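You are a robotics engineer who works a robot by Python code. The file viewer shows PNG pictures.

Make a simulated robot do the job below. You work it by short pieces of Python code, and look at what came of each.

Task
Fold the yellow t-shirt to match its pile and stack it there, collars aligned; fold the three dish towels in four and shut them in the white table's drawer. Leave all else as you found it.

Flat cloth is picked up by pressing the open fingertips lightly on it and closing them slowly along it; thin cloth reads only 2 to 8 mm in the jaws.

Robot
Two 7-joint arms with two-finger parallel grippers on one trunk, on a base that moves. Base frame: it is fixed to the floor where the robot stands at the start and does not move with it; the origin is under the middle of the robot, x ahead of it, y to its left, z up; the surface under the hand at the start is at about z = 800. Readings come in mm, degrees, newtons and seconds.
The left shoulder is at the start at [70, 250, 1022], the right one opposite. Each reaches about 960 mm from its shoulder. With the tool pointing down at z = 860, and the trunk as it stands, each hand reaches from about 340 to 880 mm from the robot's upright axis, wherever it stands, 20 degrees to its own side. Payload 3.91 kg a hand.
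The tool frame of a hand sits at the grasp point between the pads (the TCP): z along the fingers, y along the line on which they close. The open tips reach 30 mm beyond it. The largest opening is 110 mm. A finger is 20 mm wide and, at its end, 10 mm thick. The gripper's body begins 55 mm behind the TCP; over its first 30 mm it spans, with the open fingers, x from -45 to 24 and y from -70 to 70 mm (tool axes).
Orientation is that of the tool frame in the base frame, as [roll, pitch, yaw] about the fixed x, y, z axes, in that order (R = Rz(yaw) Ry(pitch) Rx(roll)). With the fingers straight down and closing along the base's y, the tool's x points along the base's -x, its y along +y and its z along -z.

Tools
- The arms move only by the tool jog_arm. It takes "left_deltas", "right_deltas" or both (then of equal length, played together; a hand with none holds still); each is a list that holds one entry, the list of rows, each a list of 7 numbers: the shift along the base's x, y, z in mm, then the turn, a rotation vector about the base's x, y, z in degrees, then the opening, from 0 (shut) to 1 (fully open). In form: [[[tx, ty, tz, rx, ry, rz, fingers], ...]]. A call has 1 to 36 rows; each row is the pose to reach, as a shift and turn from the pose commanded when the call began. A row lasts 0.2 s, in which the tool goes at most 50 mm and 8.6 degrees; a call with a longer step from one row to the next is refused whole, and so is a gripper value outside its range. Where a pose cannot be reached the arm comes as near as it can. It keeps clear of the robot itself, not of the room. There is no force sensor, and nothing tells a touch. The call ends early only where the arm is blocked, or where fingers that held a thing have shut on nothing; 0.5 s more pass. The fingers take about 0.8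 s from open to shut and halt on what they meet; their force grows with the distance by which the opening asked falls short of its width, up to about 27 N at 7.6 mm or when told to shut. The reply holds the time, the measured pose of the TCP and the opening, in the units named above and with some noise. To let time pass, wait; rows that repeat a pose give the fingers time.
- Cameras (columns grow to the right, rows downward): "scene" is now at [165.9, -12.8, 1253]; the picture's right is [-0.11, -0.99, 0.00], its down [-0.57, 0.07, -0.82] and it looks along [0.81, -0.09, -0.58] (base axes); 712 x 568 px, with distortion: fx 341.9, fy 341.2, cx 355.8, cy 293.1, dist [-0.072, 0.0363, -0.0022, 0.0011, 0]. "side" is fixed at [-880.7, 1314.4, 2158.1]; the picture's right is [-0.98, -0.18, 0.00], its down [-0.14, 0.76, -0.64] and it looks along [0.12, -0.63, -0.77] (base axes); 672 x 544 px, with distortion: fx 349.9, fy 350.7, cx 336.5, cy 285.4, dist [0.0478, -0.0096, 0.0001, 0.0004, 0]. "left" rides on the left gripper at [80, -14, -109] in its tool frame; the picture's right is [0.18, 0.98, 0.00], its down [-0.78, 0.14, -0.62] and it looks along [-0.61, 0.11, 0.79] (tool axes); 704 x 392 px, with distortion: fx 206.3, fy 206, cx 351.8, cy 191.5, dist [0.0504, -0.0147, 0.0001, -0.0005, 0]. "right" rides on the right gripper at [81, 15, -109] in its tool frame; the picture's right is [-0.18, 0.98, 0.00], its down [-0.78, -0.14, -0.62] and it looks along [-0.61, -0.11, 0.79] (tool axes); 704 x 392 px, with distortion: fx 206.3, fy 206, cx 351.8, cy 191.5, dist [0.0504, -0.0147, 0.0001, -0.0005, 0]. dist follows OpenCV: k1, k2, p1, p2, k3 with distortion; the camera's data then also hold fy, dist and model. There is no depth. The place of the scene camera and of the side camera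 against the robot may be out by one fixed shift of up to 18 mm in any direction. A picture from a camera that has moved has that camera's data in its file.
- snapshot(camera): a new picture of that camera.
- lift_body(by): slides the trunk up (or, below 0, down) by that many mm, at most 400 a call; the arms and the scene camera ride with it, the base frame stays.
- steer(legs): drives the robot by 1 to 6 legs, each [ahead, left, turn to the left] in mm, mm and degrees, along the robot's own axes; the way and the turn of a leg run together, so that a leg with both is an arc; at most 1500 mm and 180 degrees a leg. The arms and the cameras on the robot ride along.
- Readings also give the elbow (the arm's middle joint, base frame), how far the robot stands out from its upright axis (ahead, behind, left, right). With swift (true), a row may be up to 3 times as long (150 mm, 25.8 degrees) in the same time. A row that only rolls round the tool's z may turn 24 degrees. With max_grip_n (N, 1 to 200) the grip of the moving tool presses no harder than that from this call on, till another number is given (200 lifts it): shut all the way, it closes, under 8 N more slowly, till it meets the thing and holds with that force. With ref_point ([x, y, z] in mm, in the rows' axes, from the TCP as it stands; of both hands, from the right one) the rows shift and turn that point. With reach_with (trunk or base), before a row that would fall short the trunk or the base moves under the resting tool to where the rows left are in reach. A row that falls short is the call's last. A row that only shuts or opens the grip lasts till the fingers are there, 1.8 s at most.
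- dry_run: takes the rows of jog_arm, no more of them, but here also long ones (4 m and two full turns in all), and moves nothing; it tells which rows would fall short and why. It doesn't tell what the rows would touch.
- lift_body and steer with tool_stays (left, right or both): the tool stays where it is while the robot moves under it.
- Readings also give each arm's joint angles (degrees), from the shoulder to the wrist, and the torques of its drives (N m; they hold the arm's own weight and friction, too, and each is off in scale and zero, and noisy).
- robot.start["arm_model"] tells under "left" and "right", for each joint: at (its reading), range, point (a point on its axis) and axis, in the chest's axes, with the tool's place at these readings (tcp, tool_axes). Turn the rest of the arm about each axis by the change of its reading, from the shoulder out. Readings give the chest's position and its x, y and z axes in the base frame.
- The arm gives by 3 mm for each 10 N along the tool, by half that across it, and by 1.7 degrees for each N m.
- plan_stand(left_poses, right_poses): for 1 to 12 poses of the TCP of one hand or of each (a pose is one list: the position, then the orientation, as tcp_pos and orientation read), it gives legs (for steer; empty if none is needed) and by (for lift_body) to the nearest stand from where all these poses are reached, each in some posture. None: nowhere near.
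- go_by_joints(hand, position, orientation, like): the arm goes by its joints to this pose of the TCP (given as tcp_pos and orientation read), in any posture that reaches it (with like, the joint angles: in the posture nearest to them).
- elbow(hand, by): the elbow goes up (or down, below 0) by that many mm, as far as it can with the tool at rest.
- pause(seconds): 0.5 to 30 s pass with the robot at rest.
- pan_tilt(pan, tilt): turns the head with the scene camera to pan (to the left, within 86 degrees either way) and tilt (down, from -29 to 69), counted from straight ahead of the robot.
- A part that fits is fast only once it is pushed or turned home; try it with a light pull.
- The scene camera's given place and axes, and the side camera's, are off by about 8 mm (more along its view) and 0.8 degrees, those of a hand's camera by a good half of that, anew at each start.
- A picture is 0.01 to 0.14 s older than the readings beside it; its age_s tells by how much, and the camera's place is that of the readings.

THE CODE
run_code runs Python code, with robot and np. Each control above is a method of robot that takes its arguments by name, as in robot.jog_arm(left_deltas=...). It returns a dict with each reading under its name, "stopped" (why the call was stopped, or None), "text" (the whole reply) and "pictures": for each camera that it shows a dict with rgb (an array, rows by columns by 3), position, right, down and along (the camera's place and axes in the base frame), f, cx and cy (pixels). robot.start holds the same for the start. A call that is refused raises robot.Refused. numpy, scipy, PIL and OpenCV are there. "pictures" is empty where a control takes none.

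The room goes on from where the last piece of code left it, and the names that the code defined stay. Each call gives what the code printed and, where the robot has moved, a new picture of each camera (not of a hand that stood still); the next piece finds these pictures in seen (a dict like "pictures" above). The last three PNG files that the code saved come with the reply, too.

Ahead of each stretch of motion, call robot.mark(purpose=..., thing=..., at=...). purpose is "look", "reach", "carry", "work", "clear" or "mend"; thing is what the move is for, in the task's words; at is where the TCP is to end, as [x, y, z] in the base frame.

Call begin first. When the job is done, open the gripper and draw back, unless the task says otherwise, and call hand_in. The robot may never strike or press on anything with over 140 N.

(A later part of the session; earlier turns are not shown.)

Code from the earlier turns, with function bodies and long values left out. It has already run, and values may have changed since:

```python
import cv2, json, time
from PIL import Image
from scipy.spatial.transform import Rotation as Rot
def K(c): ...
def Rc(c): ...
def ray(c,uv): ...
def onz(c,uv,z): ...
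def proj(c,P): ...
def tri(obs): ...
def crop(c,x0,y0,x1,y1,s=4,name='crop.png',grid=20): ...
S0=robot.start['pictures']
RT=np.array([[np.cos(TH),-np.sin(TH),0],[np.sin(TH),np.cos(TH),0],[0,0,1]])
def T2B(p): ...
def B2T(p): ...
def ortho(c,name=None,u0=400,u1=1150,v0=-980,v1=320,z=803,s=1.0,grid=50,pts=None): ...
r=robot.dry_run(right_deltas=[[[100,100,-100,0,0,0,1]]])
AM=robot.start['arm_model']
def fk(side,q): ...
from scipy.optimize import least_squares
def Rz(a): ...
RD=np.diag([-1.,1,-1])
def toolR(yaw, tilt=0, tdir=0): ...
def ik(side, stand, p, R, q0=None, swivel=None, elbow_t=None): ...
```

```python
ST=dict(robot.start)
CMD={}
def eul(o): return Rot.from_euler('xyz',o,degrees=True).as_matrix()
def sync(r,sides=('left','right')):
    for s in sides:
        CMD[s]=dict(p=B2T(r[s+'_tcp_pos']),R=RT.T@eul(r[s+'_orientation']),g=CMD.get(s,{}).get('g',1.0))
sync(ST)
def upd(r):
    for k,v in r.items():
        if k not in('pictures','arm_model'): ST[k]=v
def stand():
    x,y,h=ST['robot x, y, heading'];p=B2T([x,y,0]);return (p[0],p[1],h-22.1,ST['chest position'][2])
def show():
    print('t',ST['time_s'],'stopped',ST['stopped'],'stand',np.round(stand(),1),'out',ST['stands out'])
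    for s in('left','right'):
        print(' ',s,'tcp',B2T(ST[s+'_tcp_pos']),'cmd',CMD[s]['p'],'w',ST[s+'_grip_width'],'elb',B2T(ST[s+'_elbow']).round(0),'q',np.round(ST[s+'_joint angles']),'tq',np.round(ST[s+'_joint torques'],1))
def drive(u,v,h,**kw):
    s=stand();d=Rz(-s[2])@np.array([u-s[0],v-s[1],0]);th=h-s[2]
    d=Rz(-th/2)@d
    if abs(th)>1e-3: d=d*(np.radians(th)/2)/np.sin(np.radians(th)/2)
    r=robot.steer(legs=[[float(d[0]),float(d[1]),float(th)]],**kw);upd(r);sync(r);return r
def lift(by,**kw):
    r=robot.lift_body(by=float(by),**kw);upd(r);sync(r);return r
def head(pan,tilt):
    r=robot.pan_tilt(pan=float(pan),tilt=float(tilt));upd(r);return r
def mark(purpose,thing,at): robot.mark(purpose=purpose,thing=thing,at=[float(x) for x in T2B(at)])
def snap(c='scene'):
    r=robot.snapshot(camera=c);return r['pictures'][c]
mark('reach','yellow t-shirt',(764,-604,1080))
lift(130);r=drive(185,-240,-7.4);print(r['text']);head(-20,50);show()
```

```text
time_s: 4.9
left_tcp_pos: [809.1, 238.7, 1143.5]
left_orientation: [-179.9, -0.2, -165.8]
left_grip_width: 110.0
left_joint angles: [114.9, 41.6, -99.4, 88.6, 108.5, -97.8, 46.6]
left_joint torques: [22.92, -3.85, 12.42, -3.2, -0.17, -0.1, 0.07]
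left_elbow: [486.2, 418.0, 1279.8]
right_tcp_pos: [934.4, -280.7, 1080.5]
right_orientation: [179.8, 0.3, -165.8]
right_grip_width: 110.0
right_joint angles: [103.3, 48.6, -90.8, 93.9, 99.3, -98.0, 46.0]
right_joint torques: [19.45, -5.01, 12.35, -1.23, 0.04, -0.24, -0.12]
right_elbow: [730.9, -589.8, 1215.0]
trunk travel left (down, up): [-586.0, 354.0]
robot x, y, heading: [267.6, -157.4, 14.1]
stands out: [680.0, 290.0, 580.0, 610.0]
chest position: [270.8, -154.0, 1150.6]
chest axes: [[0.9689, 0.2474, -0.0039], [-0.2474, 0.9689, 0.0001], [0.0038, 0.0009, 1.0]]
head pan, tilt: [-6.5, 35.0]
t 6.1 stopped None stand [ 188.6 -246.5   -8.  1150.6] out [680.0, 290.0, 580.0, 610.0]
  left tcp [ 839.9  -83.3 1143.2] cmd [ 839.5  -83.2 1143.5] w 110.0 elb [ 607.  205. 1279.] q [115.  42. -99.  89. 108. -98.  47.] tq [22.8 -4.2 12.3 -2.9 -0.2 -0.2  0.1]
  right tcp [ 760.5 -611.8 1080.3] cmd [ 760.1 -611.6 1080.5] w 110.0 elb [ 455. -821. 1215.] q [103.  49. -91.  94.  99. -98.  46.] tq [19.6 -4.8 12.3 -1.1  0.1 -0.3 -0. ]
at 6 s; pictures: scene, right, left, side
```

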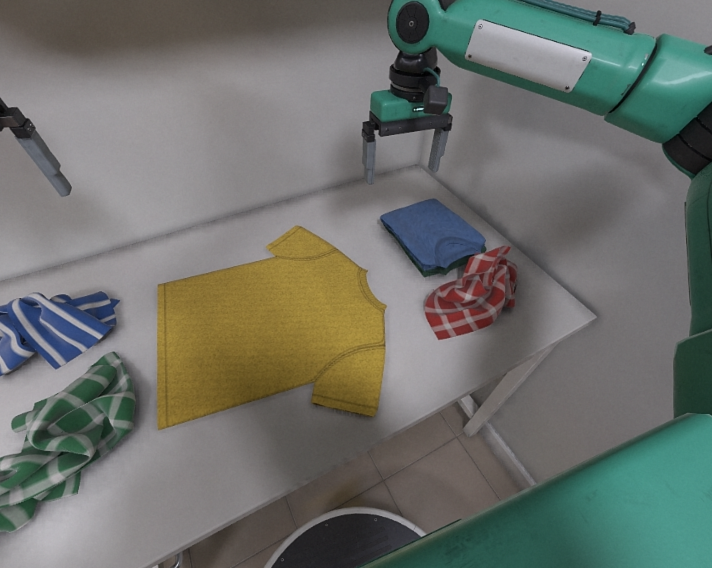

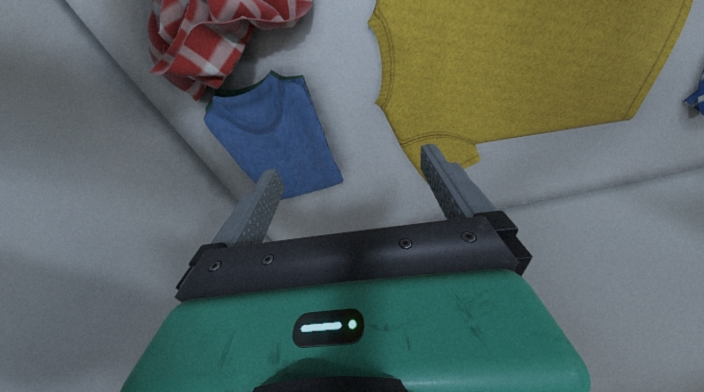

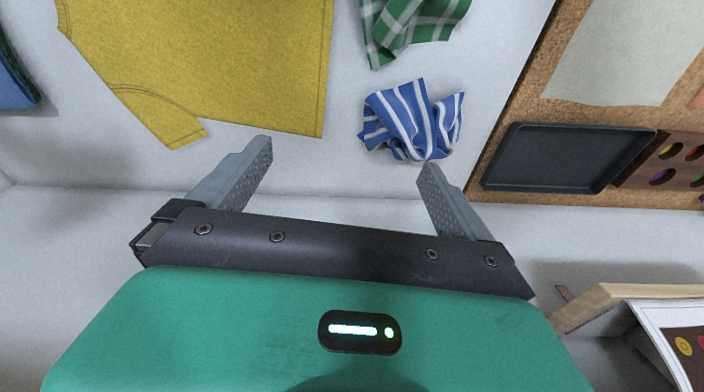

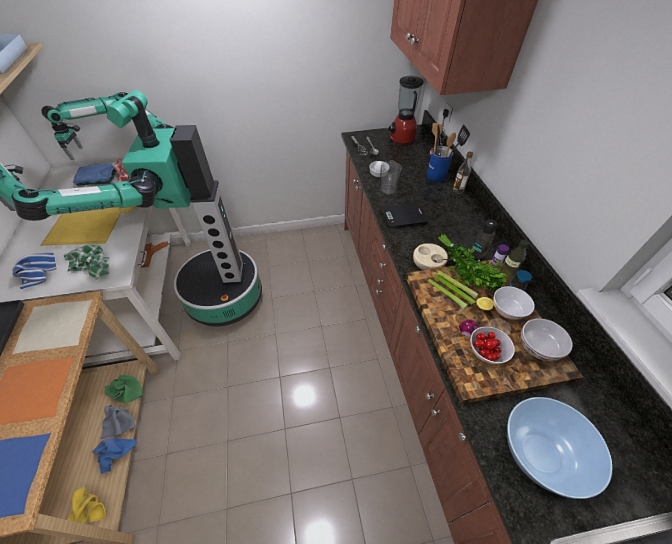

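```python
S1=dict(seen)
crop(S1['scene'],360,185,530,345,6,'a.png',grid=10)
crop(S1['right'],140,0,420,210,4,'b.png',grid=10)
ortho(S1['scene'],'c.png');
```

```text
at 6 s; pictures: a.png, b.png, c.png
```

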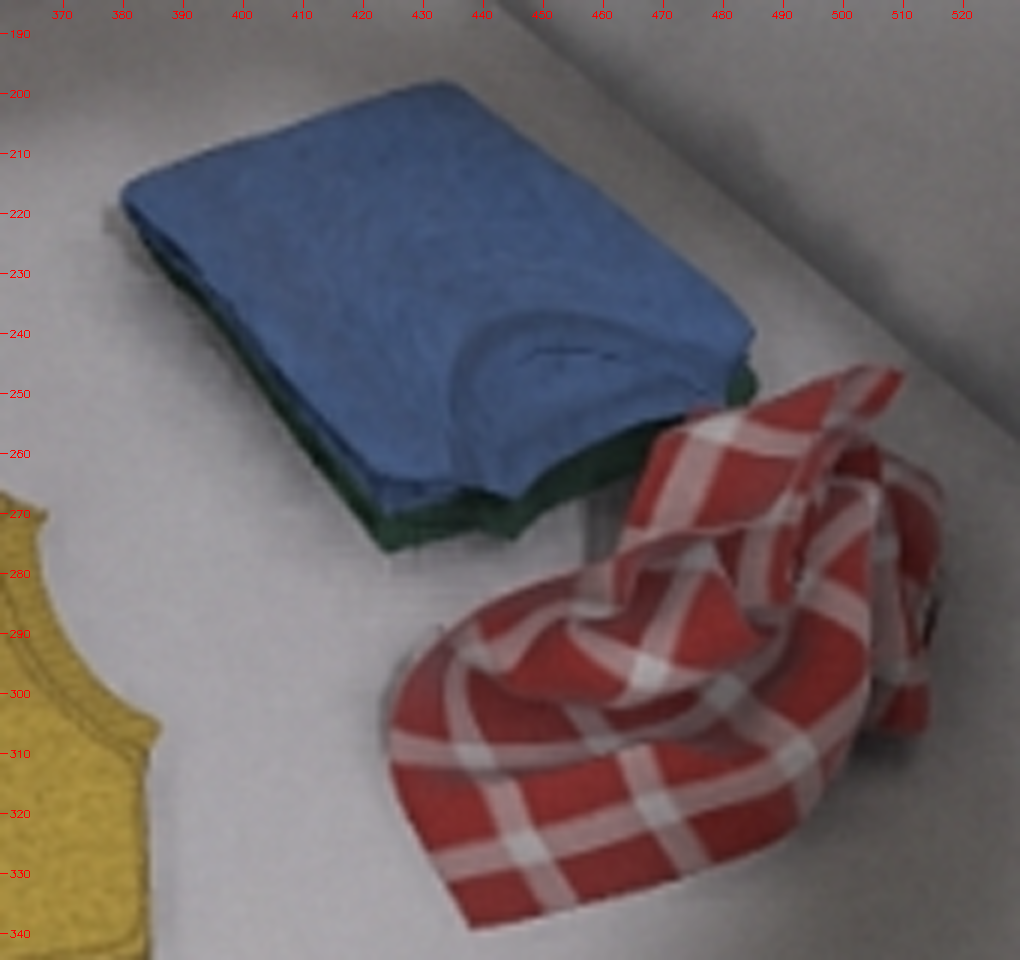

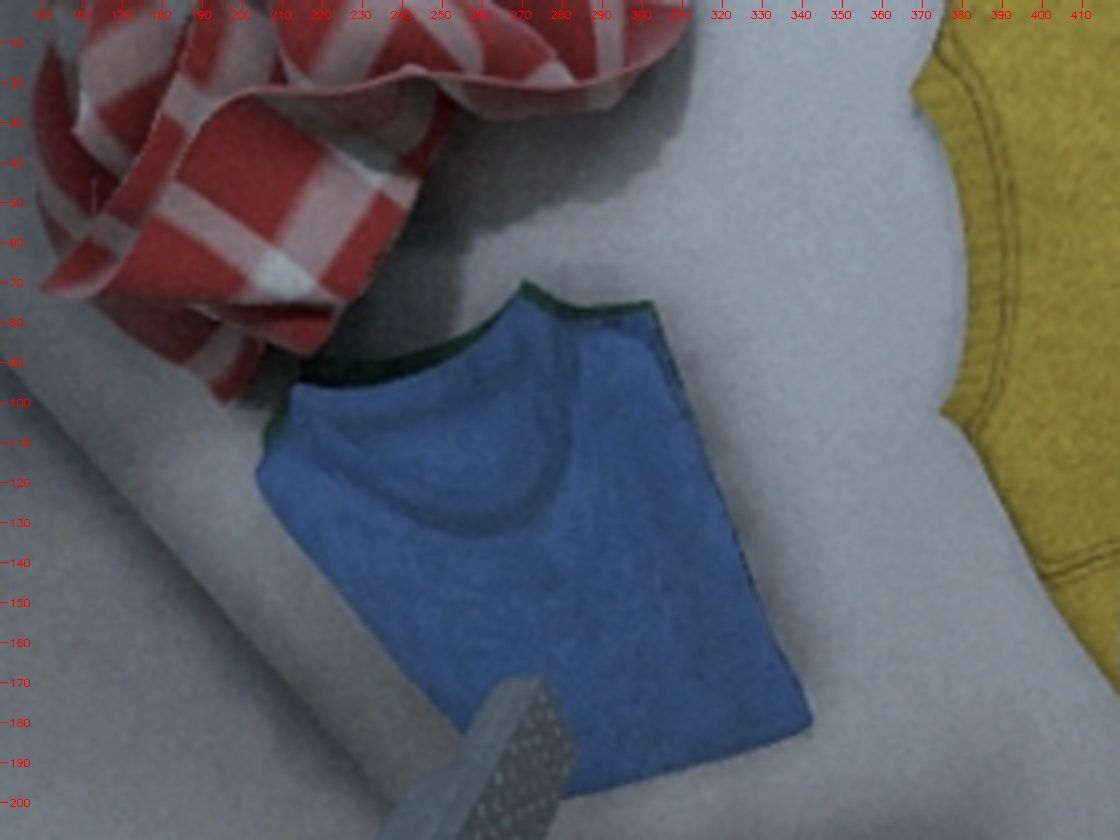

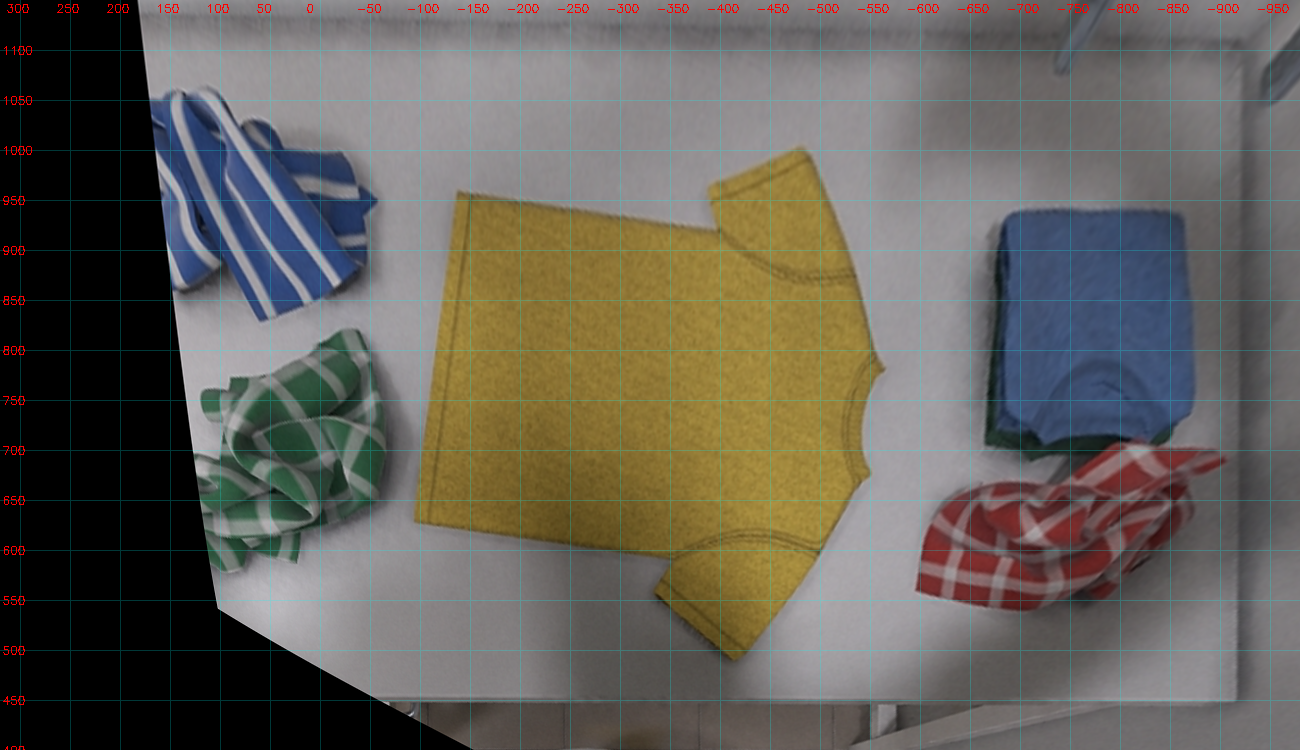

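```python
from scipy.spatial import cKDTree
from skimage import measure
```

```text
Traceback (most recent call last):
  File "code10", line 3, in <module>
    from skimage import measure
ModuleNotFoundError: No module named 'skimage'
at 6 s; pictures: none, as the robot has not moved
```

```python
from scipy.spatial import cKDTree
def ymask(c,up=4):
    im=cv2.resize(c['rgb'],None,fx=up,fy=up,interpolation=cv2.INTER_CUBIC).astype(float)
    s=(im[...,0]+im[...,1])/2
    y=(s-im[...,2])/(s+10)
    hue=cv2.cvtColor(im.astype(np.uint8),cv2.COLOR_RGB2HSV)[...,0]
    m=((y>0.27)&(hue>19)&(hue<36)).astype(np.uint8)
    m=cv2.morphologyEx(m,cv2.MORPH_CLOSE,np.ones((5,5),np.uint8))
    return m
def ycont(c,up=4):
    m=ymask(c,up)
    cs,_=cv2.findContours(m,cv2.RETR_EXTERNAL,cv2.CHAIN_APPROX_NONE)
    out=[]
    for k in cs:
        if len(k)>300:
            uv=(k[:,0]+.5)/up-.5
            P=B2T(onz(c,uv,803))
            if 450<np.median(P[:,0])<1050 and -600<np.median(P[:,1])<-50: out.append(uv)
    return np.vstack(out)
views=[(n,S[n]) for S in(S1,S0) for n in('scene','left','right','side')]
conts=[ycont(c) for n,c in views]
ref=B2T(onz(views[0][1],conts[0],803))[:,:2]
sel=[]
for (n,c),uv in zip(views,conts):
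    P=B2T(onz(c,uv,803))[:,:2]
    d=cKDTree(ref).query(P)[0]
    ok=(d<(35 if n=='side' else 22))&(uv[:,0]>4)&(uv[:,1]>4)&(uv[:,0]<c['rgb'].shape[1]-5)
    sel.append(uv[ok][::8]);print(n,len(uv),ok.sum(),np.median(d[ok]))
CAL={n:np.zeros(6) for n in('scene','left','right','side')}
def cal(c,n,x=None):
    x=CAL[n] if x is None else x
    R=Rc(c);d=dict(c);d['position']=np.array(c['position'])+R@x[:3]
    R2=R@Rot.from_rotvec(x[3:],degrees=True).as_matrix()
    d['right'],d['down'],d['along']=R2.T
    return d
names=['scene','left','right','side']
sig={'scene':[9,9,12,.7,.7,.7],'side':[12,12,15,.7,.7,.7],'left':[3,3,4,.4,.4,.4],'right':[3,3,4,.4,.4,.4]}
def res(x,full=False):
    X={n:x[6*i:6*i+6] for i,n in enumerate(names)};z=x[24]
    ref=onz(cal(views[0][1],'scene',X['scene']),conts[0],z)[:,:2]
    ref=np.stack([np.convolve(np.r_[ref[-4:,k],ref[:,k],ref[:4,k]],np.ones(9)/9,'valid') for k in(0,1)],1)
    tg=np.roll(ref,-6,0)-np.roll(ref,6,0);nr=np.c_[tg[:,1],-tg[:,0]];nr/=np.linalg.norm(nr,axis=1,keepdims=True)+1e-9
    T=cKDTree(ref);e=[]
    for (n,c),uv in list(zip(views,sel))[1:]:
        P=onz(cal(c,n,X[n]),uv,z)[:,:2];i=T.query(P)[1]
        d=((P-ref[i])*nr[i]).sum(1)
        if full: print(n,np.median(np.abs(d)).round(2))
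        d=np.sign(d)*np.sqrt(np.log1p((d/1.5)**2))*(0.25 if n=='side' else 0.45)
        e+=list(d)
    for n in names: e+=list(X[n]/sig[n])
    e.append((z-803)/10)
    return np.array(e)
x=np.r_[np.zeros(24),803]
for it in range(3):
    x=least_squares(res,x,diff_step=None,x_scale=np.r_[np.tile([10,10,10,1,1,1],4),10],max_nfev=25).x
np.set_printoptions(precision=2)
print(x[:24].reshape(4,6),x[24]);res(x,True);np.set_printoptions(precision=1)
```

```text
scene 3052 3052 0.0
left 3026 1874 11.229225034076125
right 3522 2088 12.41818296948065
side 858 600 18.1212970992962
scene 2290 2290 1.3544111106827605
left 3910 2459 6.872466230114718
right 4131 2692 12.077635727236489
side 809 486 18.269054262179093
[[ -5.14 -10.6   -7.18  -0.01   0.8   -0.08]
 [  5.07   5.72  -3.47  -0.47  -0.12   0.17]
 [  1.01  -3.69  -8.36  -0.17  -0.09   0.08]
 [  6.22   9.31 -12.17   0.05  -0.05  -0.02]] 808.9079317298626
left 0.37
right 0.75
side 0.92
scene 0.49
left 0.33
right 0.35
side 1.6
at 6 s; pictures: none, as the robot has not moved
```

```python
Xfit=x.copy()
def tips(r,s,w=None):
    w=r[s+'_grip_width'] if w is None else w
    R=eul(r[s+'_orientation']);p=np.array(r[s+'_tcp_pos'])
    L=[[xx,sg*(w/2+yy),30] for sg in(-1,1) for yy in(0,10) for xx in(-10,10)]
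    return p+np.array(L)@R.T
def overlay(c,P,box,s,name,cols=None):
    x0,y0,x1,y1=box;crop(c,x0,y0,x1,y1,s,name,grid=10)
    im=np.array(Image.open(name))
    for k,UV in enumerate(P):
        for uv in UV: cv2.circle(im,(int((uv[0]-x0+.5)*s),int((uv[1]-y0+.5)*s)),2,[(255,0,0),(0,255,0),(0,0,255)][k],-1)
    Image.fromarray(im).save(name)
for nm,n,s,box,sc in(('a.png','right','right',(230,120,480,220),5),('b.png','left','left',(220,110,470,220),5),('c.png','scene','right',(345,140,465,200),9)):
    c=S1[n];i=names.index(n);P=tips(ST,s)
    overlay(c,[proj(c,P),proj(cal(c,n,Xfit[6*i:6*i+6]),P)],box,sc,nm)
```

```text
at 6 s; pictures: a.png, b.png, c.png
```

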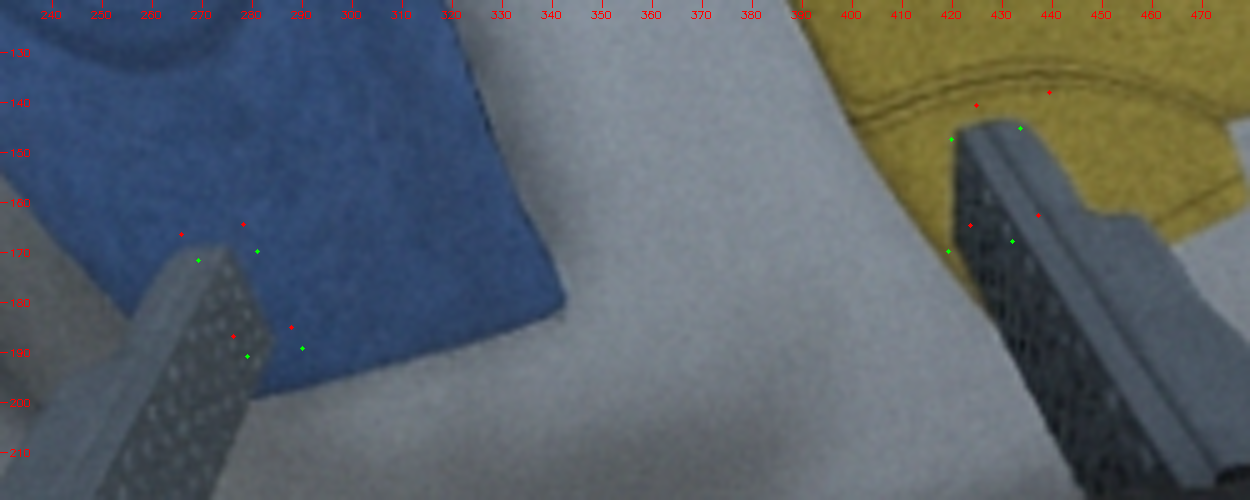

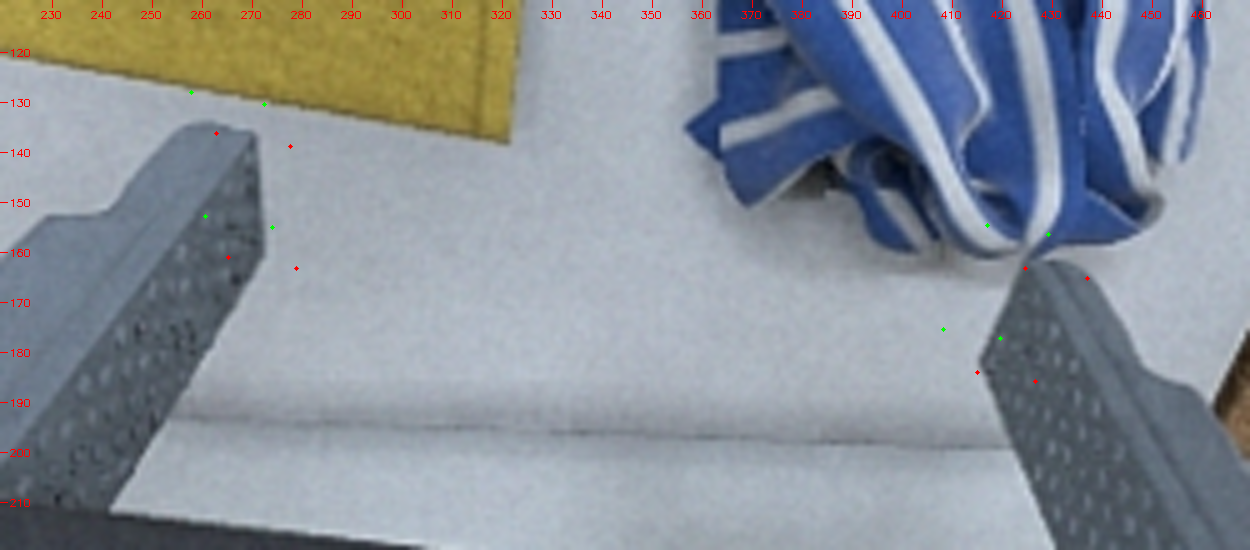

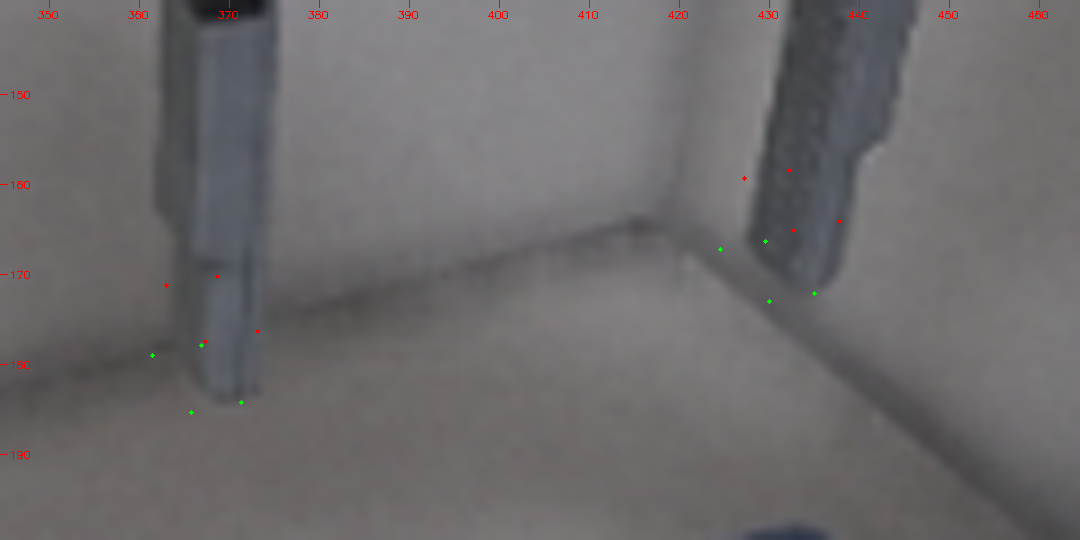

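```python
ST1=dict(ST)
def tipP(r,s,gap):
    R=eul(r[s+'_orientation']);p=np.array(r[s+'_tcp_pos'])
    return p+np.array([[xx,sg*(55+gap),29.5] for sg in(-1,1) for xx in(9.3,-9.3)])@R.T
obsT={'right':np.array([(275.5,169.5),(284,188),(421,146),(420.5,168)]),'left':np.array([(270.5,137),(272.5,160),(425,162.5),(415.7,182.5)])}
def res2(x):
    e=list(res(x[:25]));X={n:x[6*i:6*i+6] for i,n in enumerate(names)}
    for s in('left','right'):
        e+=list((proj(cal(S1[s],s,X[s]),tipP(ST1,s,x[25]))-obsT[s]).ravel()/1.2)
    P=tipP(ST1,'right',x[25])
    uv=proj(cal(S1['scene'],'scene',X['scene']),P)
    e+=list((uv[0]-(433.5,172))/2)+list((uv[1]-(428,166.5))/2)+list((uv[2]-(373,183.5))/2)
    e.append(x[25]/1.5)
    return np.array(e)
x=np.r_[Xfit,1.]
for it in range(3): x=least_squares(res2,x,x_scale=np.r_[np.tile([10,10,10,1,1,1],4),10,1],max_nfev=25).x
np.set_printoptions(precision=2);print(x[:24].reshape(4,6),x[24:]);res(x[:25],True);print(res2(x)[-23:]);np.set_printoptions(precision=1)
for i,n in enumerate(names): CAL[n]=x[6*i:6*i+6].copy()
ZC=x[24]
def C(n,S=None): return cal((S or seen)[n],n)
ortho(C('scene',S1),'a.png',u0=450,u1=1050,v0=-920,v1=-60,z=ZC,s=1.5);
ortho(C('right',S1),'b.png',u0=450,u1=1050,v0=-920,v1=-60,z=ZC,s=1.5);
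for nm,a,b in[('blue far-left',(380,216),(342.5,180)),('blue collarL',(445.5,267.5),(270.5,74)),('blue shoulderR',(485.5,240),(204,118)),('green shoulderL',(424.5,276.5),(302.5,75)),('green collarL',(445,274.5),(270.7,70)),('blue shoulderL',(422,263),(300,85)),('neck bottom',(447,237),(259,134)),('red tip',(510,246.5),(150.5,72))]:
    P,e=tri([(C('scene',S1),a),(C('right',S1),b)]);print(nm,B2T(P),np.round(e,1))
```

```text
[[-7.31 -8.61 -4.41  0.1   0.92 -0.09]
 [ 2.74  0.23 -1.68 -0.87  0.01 -0.1 ]
 [ 3.12 -2.9  -8.05 -0.13 -0.25 -0.12]
 [ 3.86  7.45 -8.85 -0.01 -0.05  0.  ]] [808.03   2.66]
left 0.91
right 0.88
side 0.79
scene 0.43
left 0.55
right 0.43
side 1.49
[-0.24 -0.73 -0.5  -1.01 -1.19 -0.62 -0.89 -1.34  0.38  0.62  0.57  0.21  0.51  1.04  0.34  0.21 -0.73 -0.3  -0.53 -0.23 -1.27 -0.26  1.78]
blue far-left [ 906.2 -676.5  840.7] [0. 0.]
blue collarL [ 693.  -715.1  834.7] [0. 0.]
blue shoulderR [ 716.3 -850.9  841.6] [0.4 0.7]
green shoulderL [ 710.8 -676.8  807.9] [0.2 0.2]
green collarL [ 690.  -718.5  813.8] [0.5 0.8]
blue shoulderL [ 720.6 -674.7  842.6] [1.6 2.4]
neck bottom [ 769.1 -782.1  837.3] [1.2 1.8]
red tip [ 644.5 -837.5  885.5] [0.6 1.1]
at 6 s; pictures: a.png, b.png
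```

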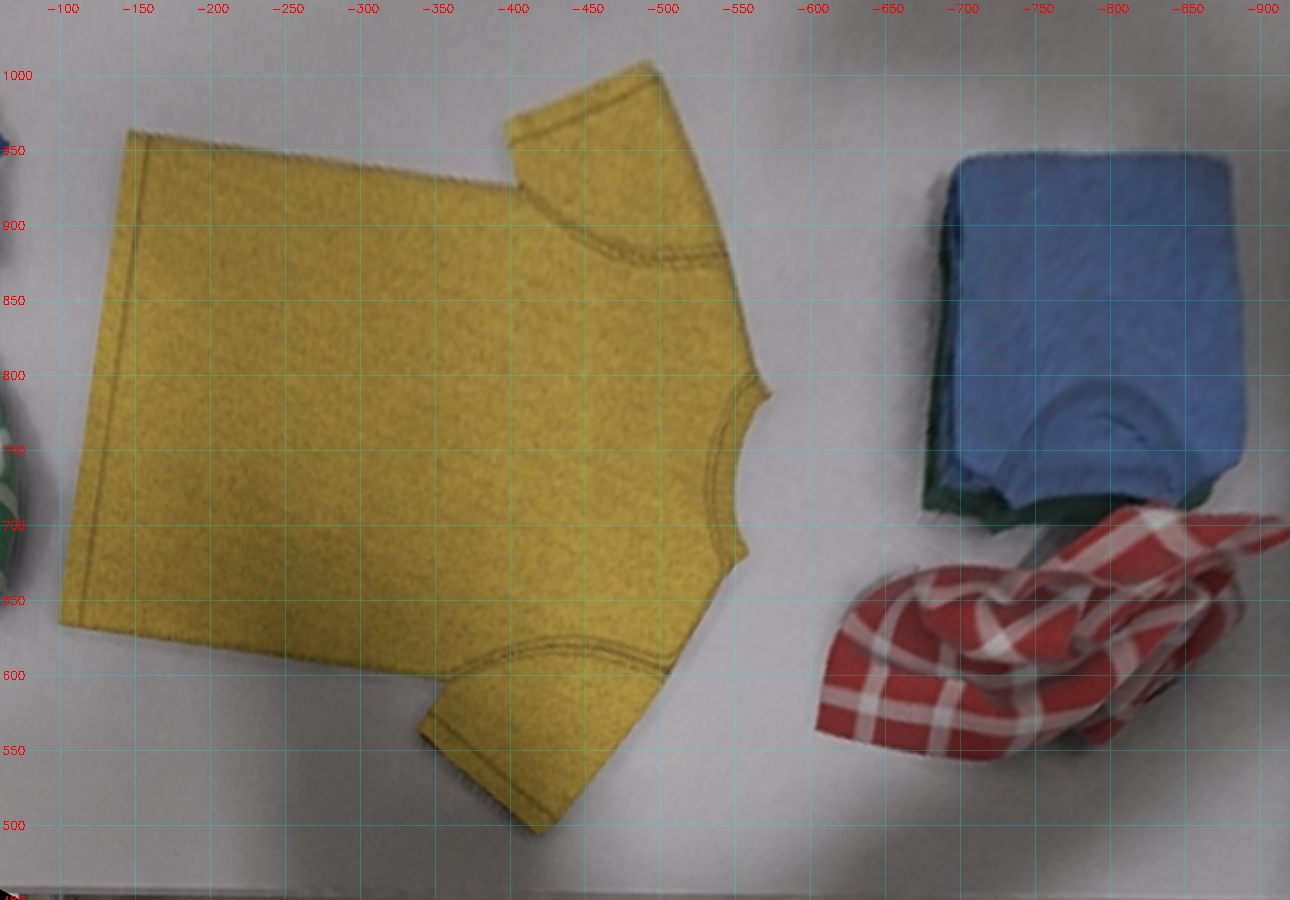

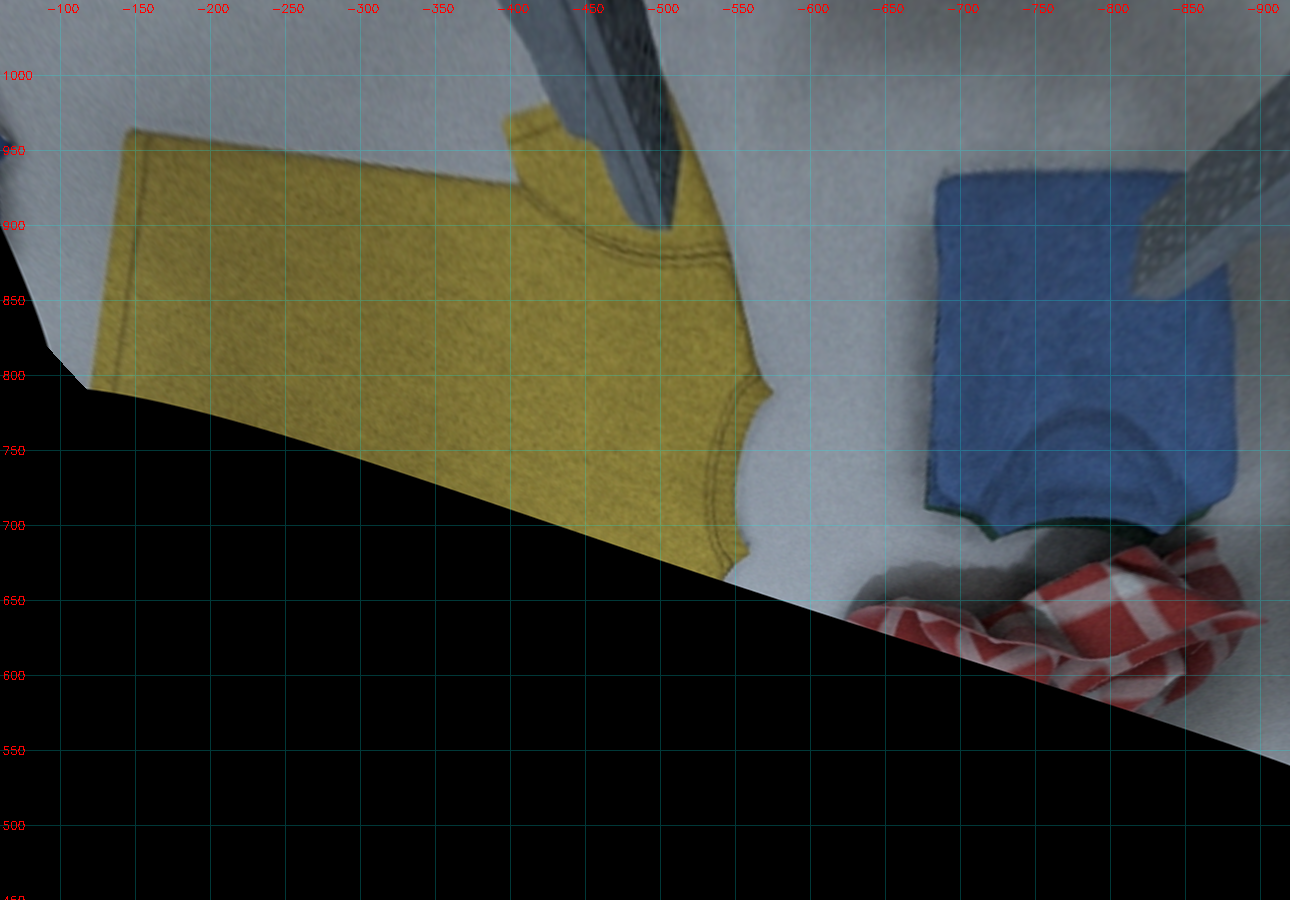

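```python
from scipy.spatial.transform import Slerp
def P_(p,R,g): return dict(p=np.array(p,float),R=np.array(R),g=float(g))
def mixR(A,B,t): return Rot.from_rotvec(Rot.from_matrix(B@A.T).as_rotvec()*t).as_matrix()@A
def mix(a,b,t): return P_(a['p']+(b['p']-a['p'])*t,mixR(a['R'],b['R'],t),a['g']+(b['g']-a['g'])*t)
def ez(t,k=.6): return (1-k)*t+k*(3*t*t-2*t**3)
def lin(a,b,n,k=.6): return [mix(a,b,ez((i+1)/n,k)) for i in range(n)]
def bez(a,vias,b,n,k=.6,tr=(0,1),tg=(0,1)):
    out=[]
    for i in range(n):
        t=ez((i+1)/n,k);pts=[a['p']]+[np.array(v,float) for v in vias]+[b['p']]
        while len(pts)>1: pts=[pts[j]*(1-t)+pts[j+1]*t for j in range(len(pts)-1)]
        f=lambda r:float(np.clip(((i+1)/n-r[0])/(r[1]-r[0]),0,1))
        out.append(P_(pts[0],mixR(a['R'],b['R'],ez(f(tr),.3)),a['g']+(b['g']-a['g'])*f(tg)))
    return out
def rows(side,poses):
    c=CMD[side]
    return [[*map(float,T2B(q['p']-c['p'])),*map(float,T2B(Rot.from_matrix(q['R']@c['R'].T).as_rotvec(degrees=True))),float(np.clip(q['g'],0,1))] for q in poses]
def steps(side,poses):
    L=[CMD[side]]+poses
    return max(np.linalg.norm(a['p']-b['p']) for a,b in zip(L,L[1:])),max(np.degrees(Rot.from_matrix(a['R']@b['R'].T).magnitude()) for a,b in zip(L,L[1:]))
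def pad(L,R):
    if L and R:
        n=max(len(L),len(R));L=L+[L[-1]]*(n-len(L));R=R+[R[-1]]*(n-len(R))
    return L,R
def dry(L=None,R=None):
    L,R=pad(L,R);kw={}
    for s,Q in(('left',L),('right',R)):
        if Q:
            idx=np.unique(np.linspace(0,len(Q)-1,min(36,len(Q))).round().astype(int))
            kw[s+'_deltas']=[rows(s,[Q[i] for i in idx])];print(s,'rows',len(Q),'maxstep',np.round(steps(s,Q),1))
    t=robot.dry_run(**kw)['text'];print(t);return t
def run(L=None,R=None,**kw0):
    L,R=pad(L,R);n=len(L or R);nc=-(-n//36);m=-(-n//nc)
    for i in range(0,n,m):
        kw=dict(kw0)
        for s,Q in(('left',L),('right',R)):
            if Q: kw[s+'_deltas']=[rows(s,Q[i:i+m])]
        r=robot.jog_arm(**kw);upd(r)
        for s,Q in(('left',L),('right',R)):
            if Q: CMD[s]=dict(Q[i:i+m][-1])
        if r['stopped']:
            print('STOPPED',r['text']);sync(r);return r
    return r
SO=np.array([798.5,-122.5]);SA=np.array([-0.143,-0.990]);SW=np.array([0.990,-0.143])
def SH(s,w,z): return np.r_[SO+SA*s+SW*w,z]
ZT=806.
gL=P_(SH(35,-155,ZT+30+22),toolR(-8.2),44/110)
gR=P_(SH(314,-231,ZT+30+22),toolR(-40.8),44/110)
L=bez(CMD['left'],[gL['p']+[0,0,130]],gL,13);R=bez(CMD['right'],[gR['p']+[0,0,130]],gR,13)
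dry(L,R)
eL=P_(SH(57,-26,ZT+38),toolR(-8.2,45,180-8.2),0);eR=P_(SH(314,50,ZT+38),toolR(-8.2,45,180-8.2),0)
dry([gL,mix(gL,eL,.5),eL],[gR,mix(gR,eR,.5),eR])
```

```text
left rows 13 maxstep [38.4  0. ]
right rows 13 maxstep [45.5  2.9]
every row is in reach
left rows 3 maxstep [352.1  22.5]
right rows 3 maxstep [386.6  32.9]
every row is in reach
at 6 s; pictures: scene, side
```

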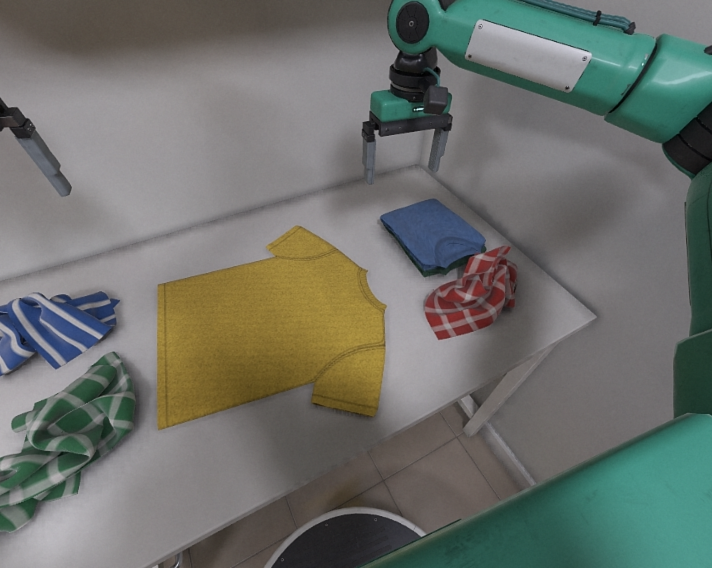

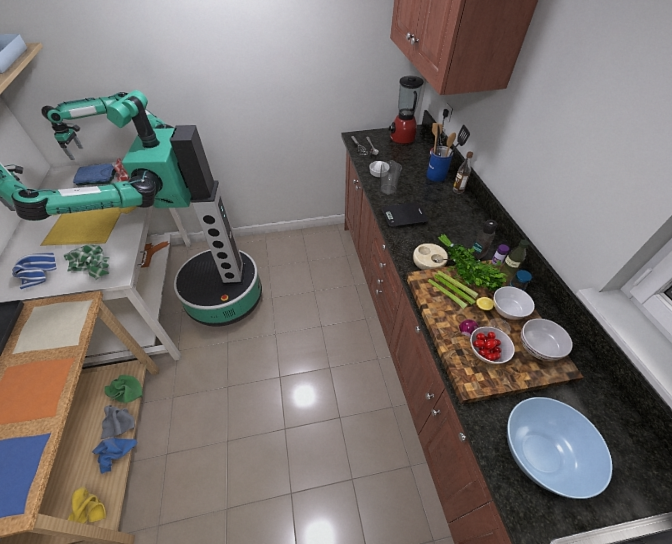

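```python
mark('reach','yellow t-shirt',gR['p'])
run(L,R);head(0,55);show()
```

```text
t 10.8 stopped None stand [ 188.6 -246.5   -8.  1149.7] out [480.0, 290.0, 600.0, 550.0]
  left tcp [ 639.8 -134.7  858. ] cmd [ 640. -135.  858.] w 44.1 elb [ 625.  217. 1165.] q [  94.   44. -113.  127.   80.  -73.   83.] tq [18.9 -1.1 10.9  1.  -0.2 -0.2  0.1]
  right tcp [ 524.2 -400.4  858.8] cmd [ 524.9 -400.3  858. ] w 44.1 elb [ 523. -765. 1114.] q [  85.   36. -104.  136.   74.  -81.  134.] tq [16.1 -1.   8.7  4.   0.2 -0.3 -0.1]
at 11 s; pictures: scene, right, left, side
```

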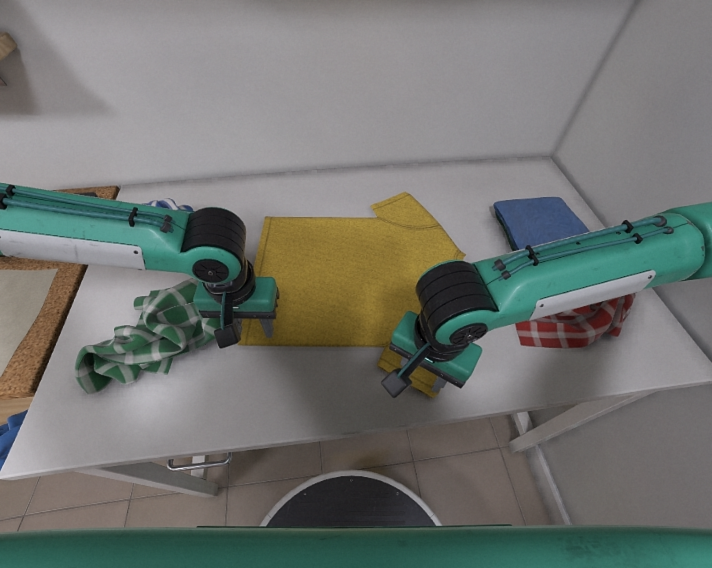

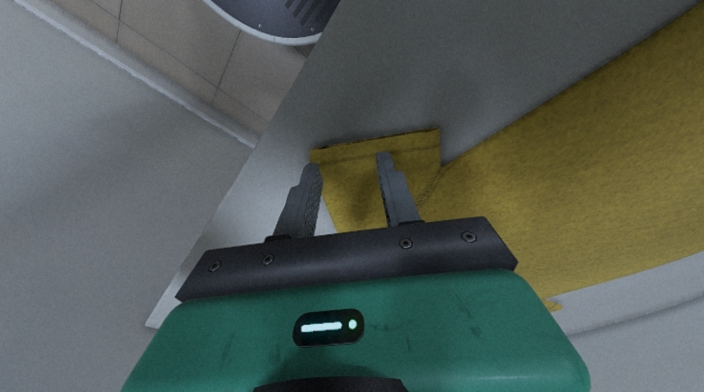

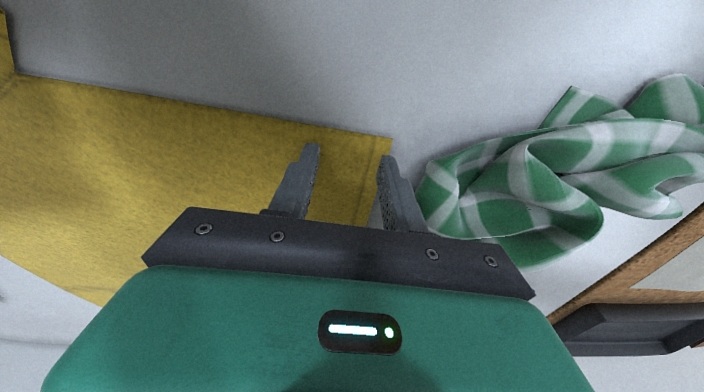

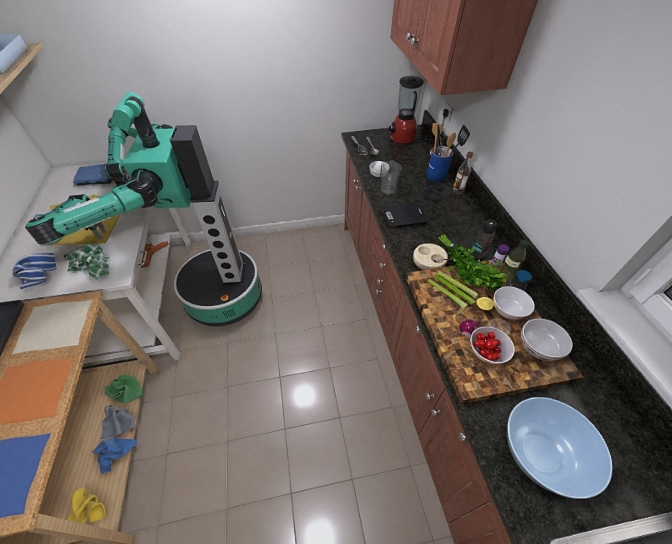

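```python
S2=dict(seen)
def tips2(s,z=None):
    c=CMD[s];w=ST[s+'_grip_width']
    P=B2T(ST[s+'_tcp_pos'])+np.array([[xx,sg*(w/2+yy),30] for sg in(-1,1) for yy in(0,10) for xx in(-10,10)])@(RT.T@eul(ST[s+'_orientation'])).T
    if z is not None: P[:,2]=z
    return P
ortho(C('left'),'a.png',u0=560,u1=740,v0=-260,v1=-40,z=ZC,s=4,grid=20,pts=tips2('left'))
ortho(C('right'),'b.png',u0=450,u1=630,v0=-500,v1=-280,z=ZC,s=4,grid=20,pts=tips2('right'))
for nm,o in dict(hem=[(C('left'),(392,139)),(C('left',S0),(279,83)),(C('scene',S1),(158.5,429))],slv=[(C('right'),(310,150)),(C('right',S0),(419,105)),(C('scene',S1),(377,416))],slv2=[(C('right'),(439,128)),(C('right',S0),(508,117)),(C('scene',S1),(312,403))]).items():
    P,e=tri(o);print(nm,B2T(P),np.round(e,1))
crop(seen['right'],280,100,480,230,5,'c.png')
```

```text
hem [633.9 -98.3 803.7] [2.5 0.6 1.8]
slv [ 493.3 -421.   804.1] [3.  2.1 2.8]
slv2 [ 560.6 -336.8  812.5] [4.3 0.8 1.5]
at 11 s; pictures: a.png, b.png, c.png
```

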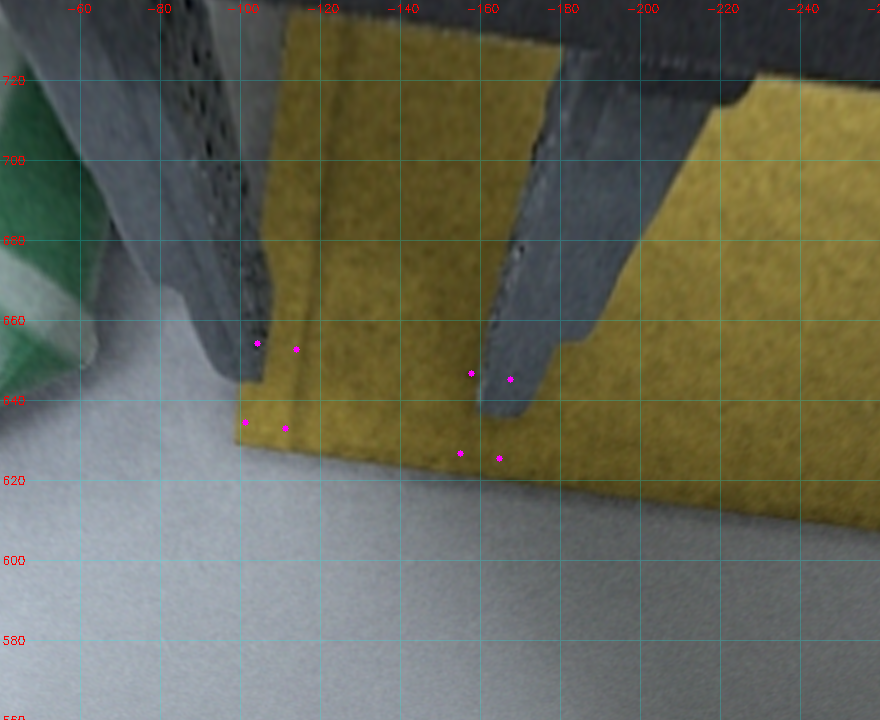

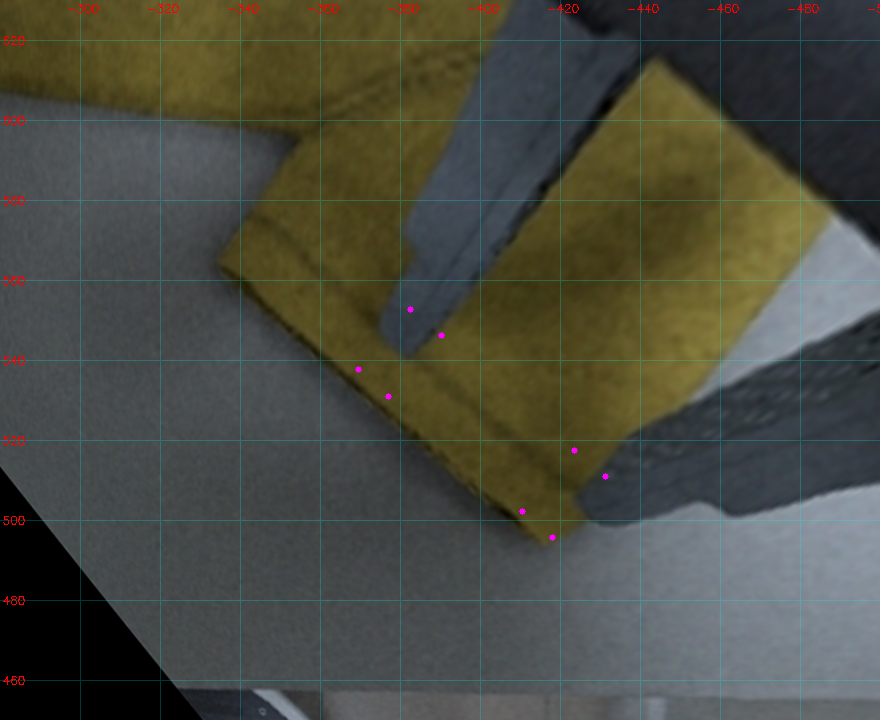

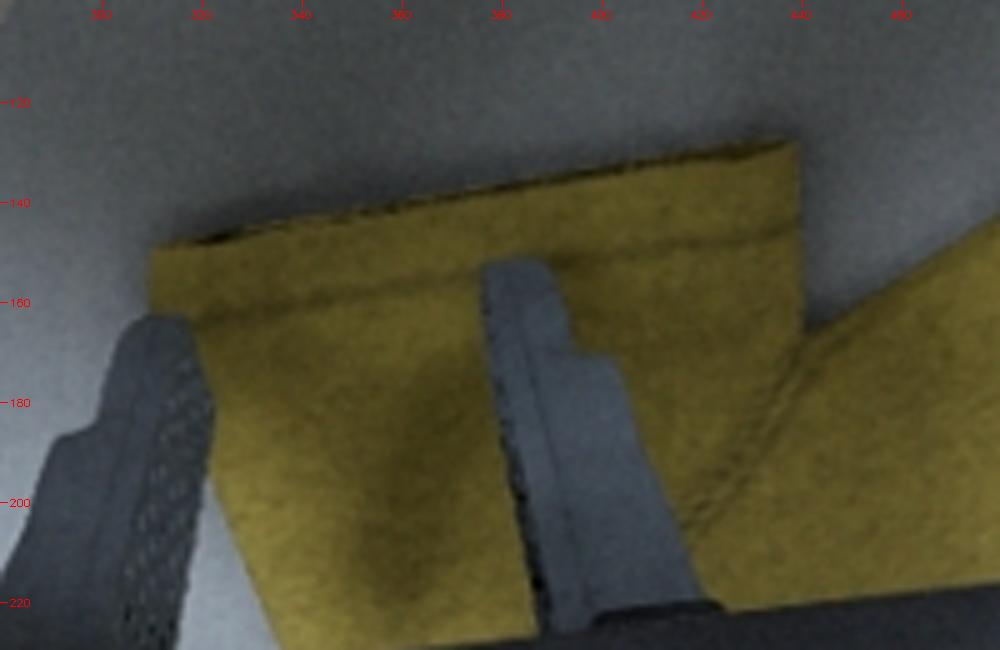

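```python
def avg(n=6):
    A=[robot.snapshot(camera='side') for _ in range(n)]
    return A
gL=P_(SH(36,-155,835),toolR(-8.2),44/110)
gR=P_(SH(312,-228,835),toolR(-40.8),44/110)
r=run(lin(CMD['left'],gL,4),lin(CMD['right'],gR,4));show()
print(robot.snapshot(camera='side').keys())
```

```text
t 12.1 stopped None stand [ 188.6 -246.5   -8.  1151.2] out [480.0, 290.0, 590.0, 540.0]
  left tcp [ 639.2 -135.8  835.8] cmd [ 639.9 -136.   835. ] w 44.1 elb [ 628.  211. 1155.] q [  92.   43. -114.  126.   77.  -71.   84.] tq [19.3 -0.6 10.6  1.8 -0.2 -0.1  0. ]
  right tcp [ 527.3 -398.6  836.4] cmd [ 528.2 -398.8  835. ] w 44.1 elb [ 524. -762. 1100.] q [  82.   36. -106.  134.   71.  -80.  134.] tq [15.7 -0.4  9.   4.6  0.1 -0.2 -0.1]
dict_keys(['stopped', 'text', 'taken', 'pictures'])
at 12 s; pictures: scene, right, left, side
```

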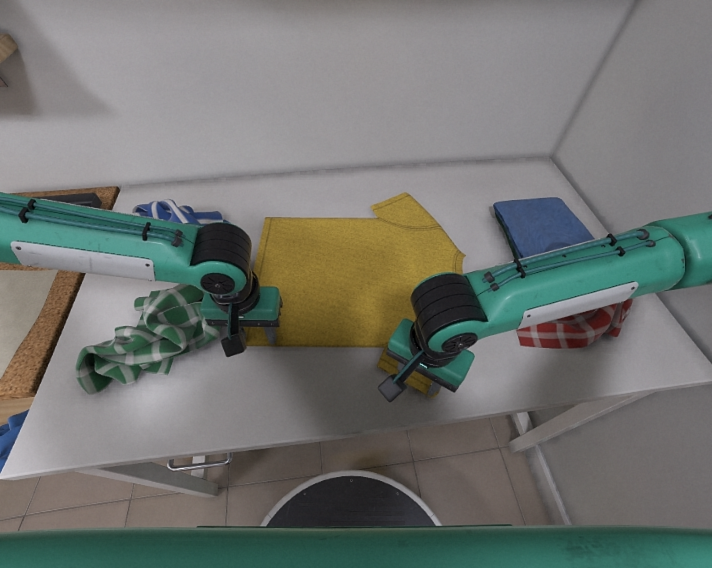

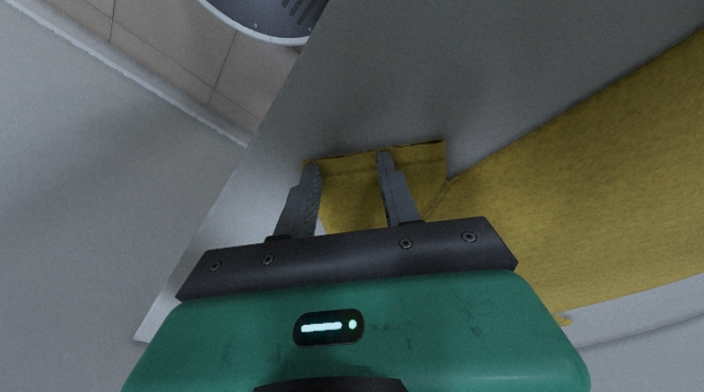

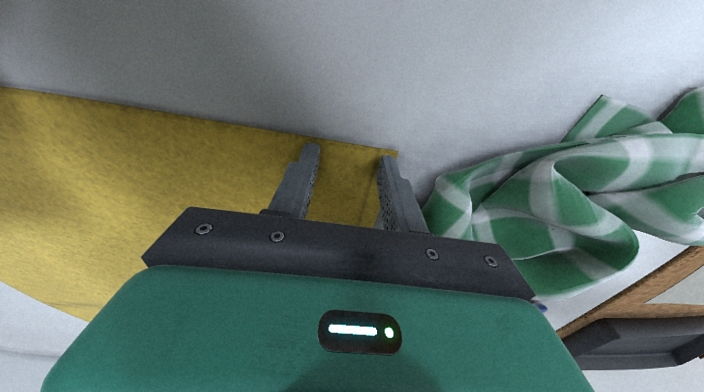

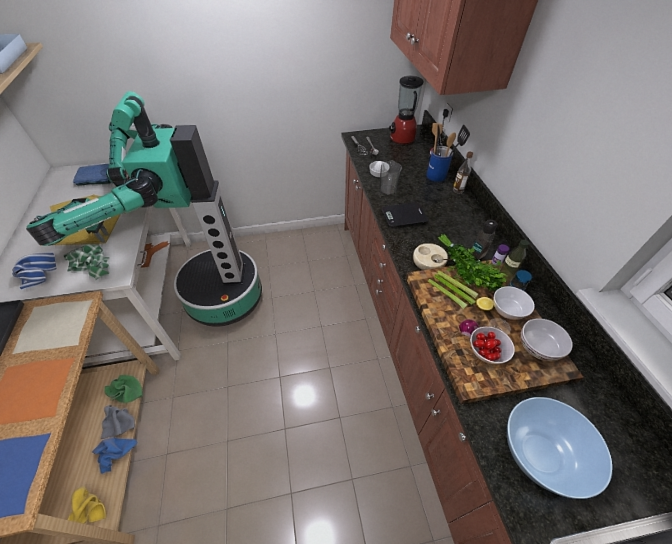

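```python
def dz(s,d,g=None): 
    c=CMD[s];return P_(c['p']+np.array([0,0,d]),c['R'],c['g'] if g is None else g)
r=run([dz('left',-4)],[dz('right',-4)]);show()
```

```text
t 12.6 stopped None stand [ 188.6 -246.6   -8.  1151.8] out [480.0, 290.0, 590.0, 540.0]
  left tcp [ 638.9 -136.1  833.6] cmd [ 639.9 -136.   831. ] w 44.1 elb [ 628.  211. 1153.] q [  92.   43. -114.  125.   77.  -71.   84.] tq [16.7 -0.6  9.   1.4 -0.1 -0.   0. ]
  right tcp [ 527.2 -398.6  835.5] cmd [ 528.2 -398.8  831. ] w 44.1 elb [ 523. -762. 1099.] q [  82.   36. -106.  134.   70.  -80.  134.] tq [14.8 -0.7  6.7  3.2  0.2 -0.  -0.2]
at 13 s; pictures: scene, side
```

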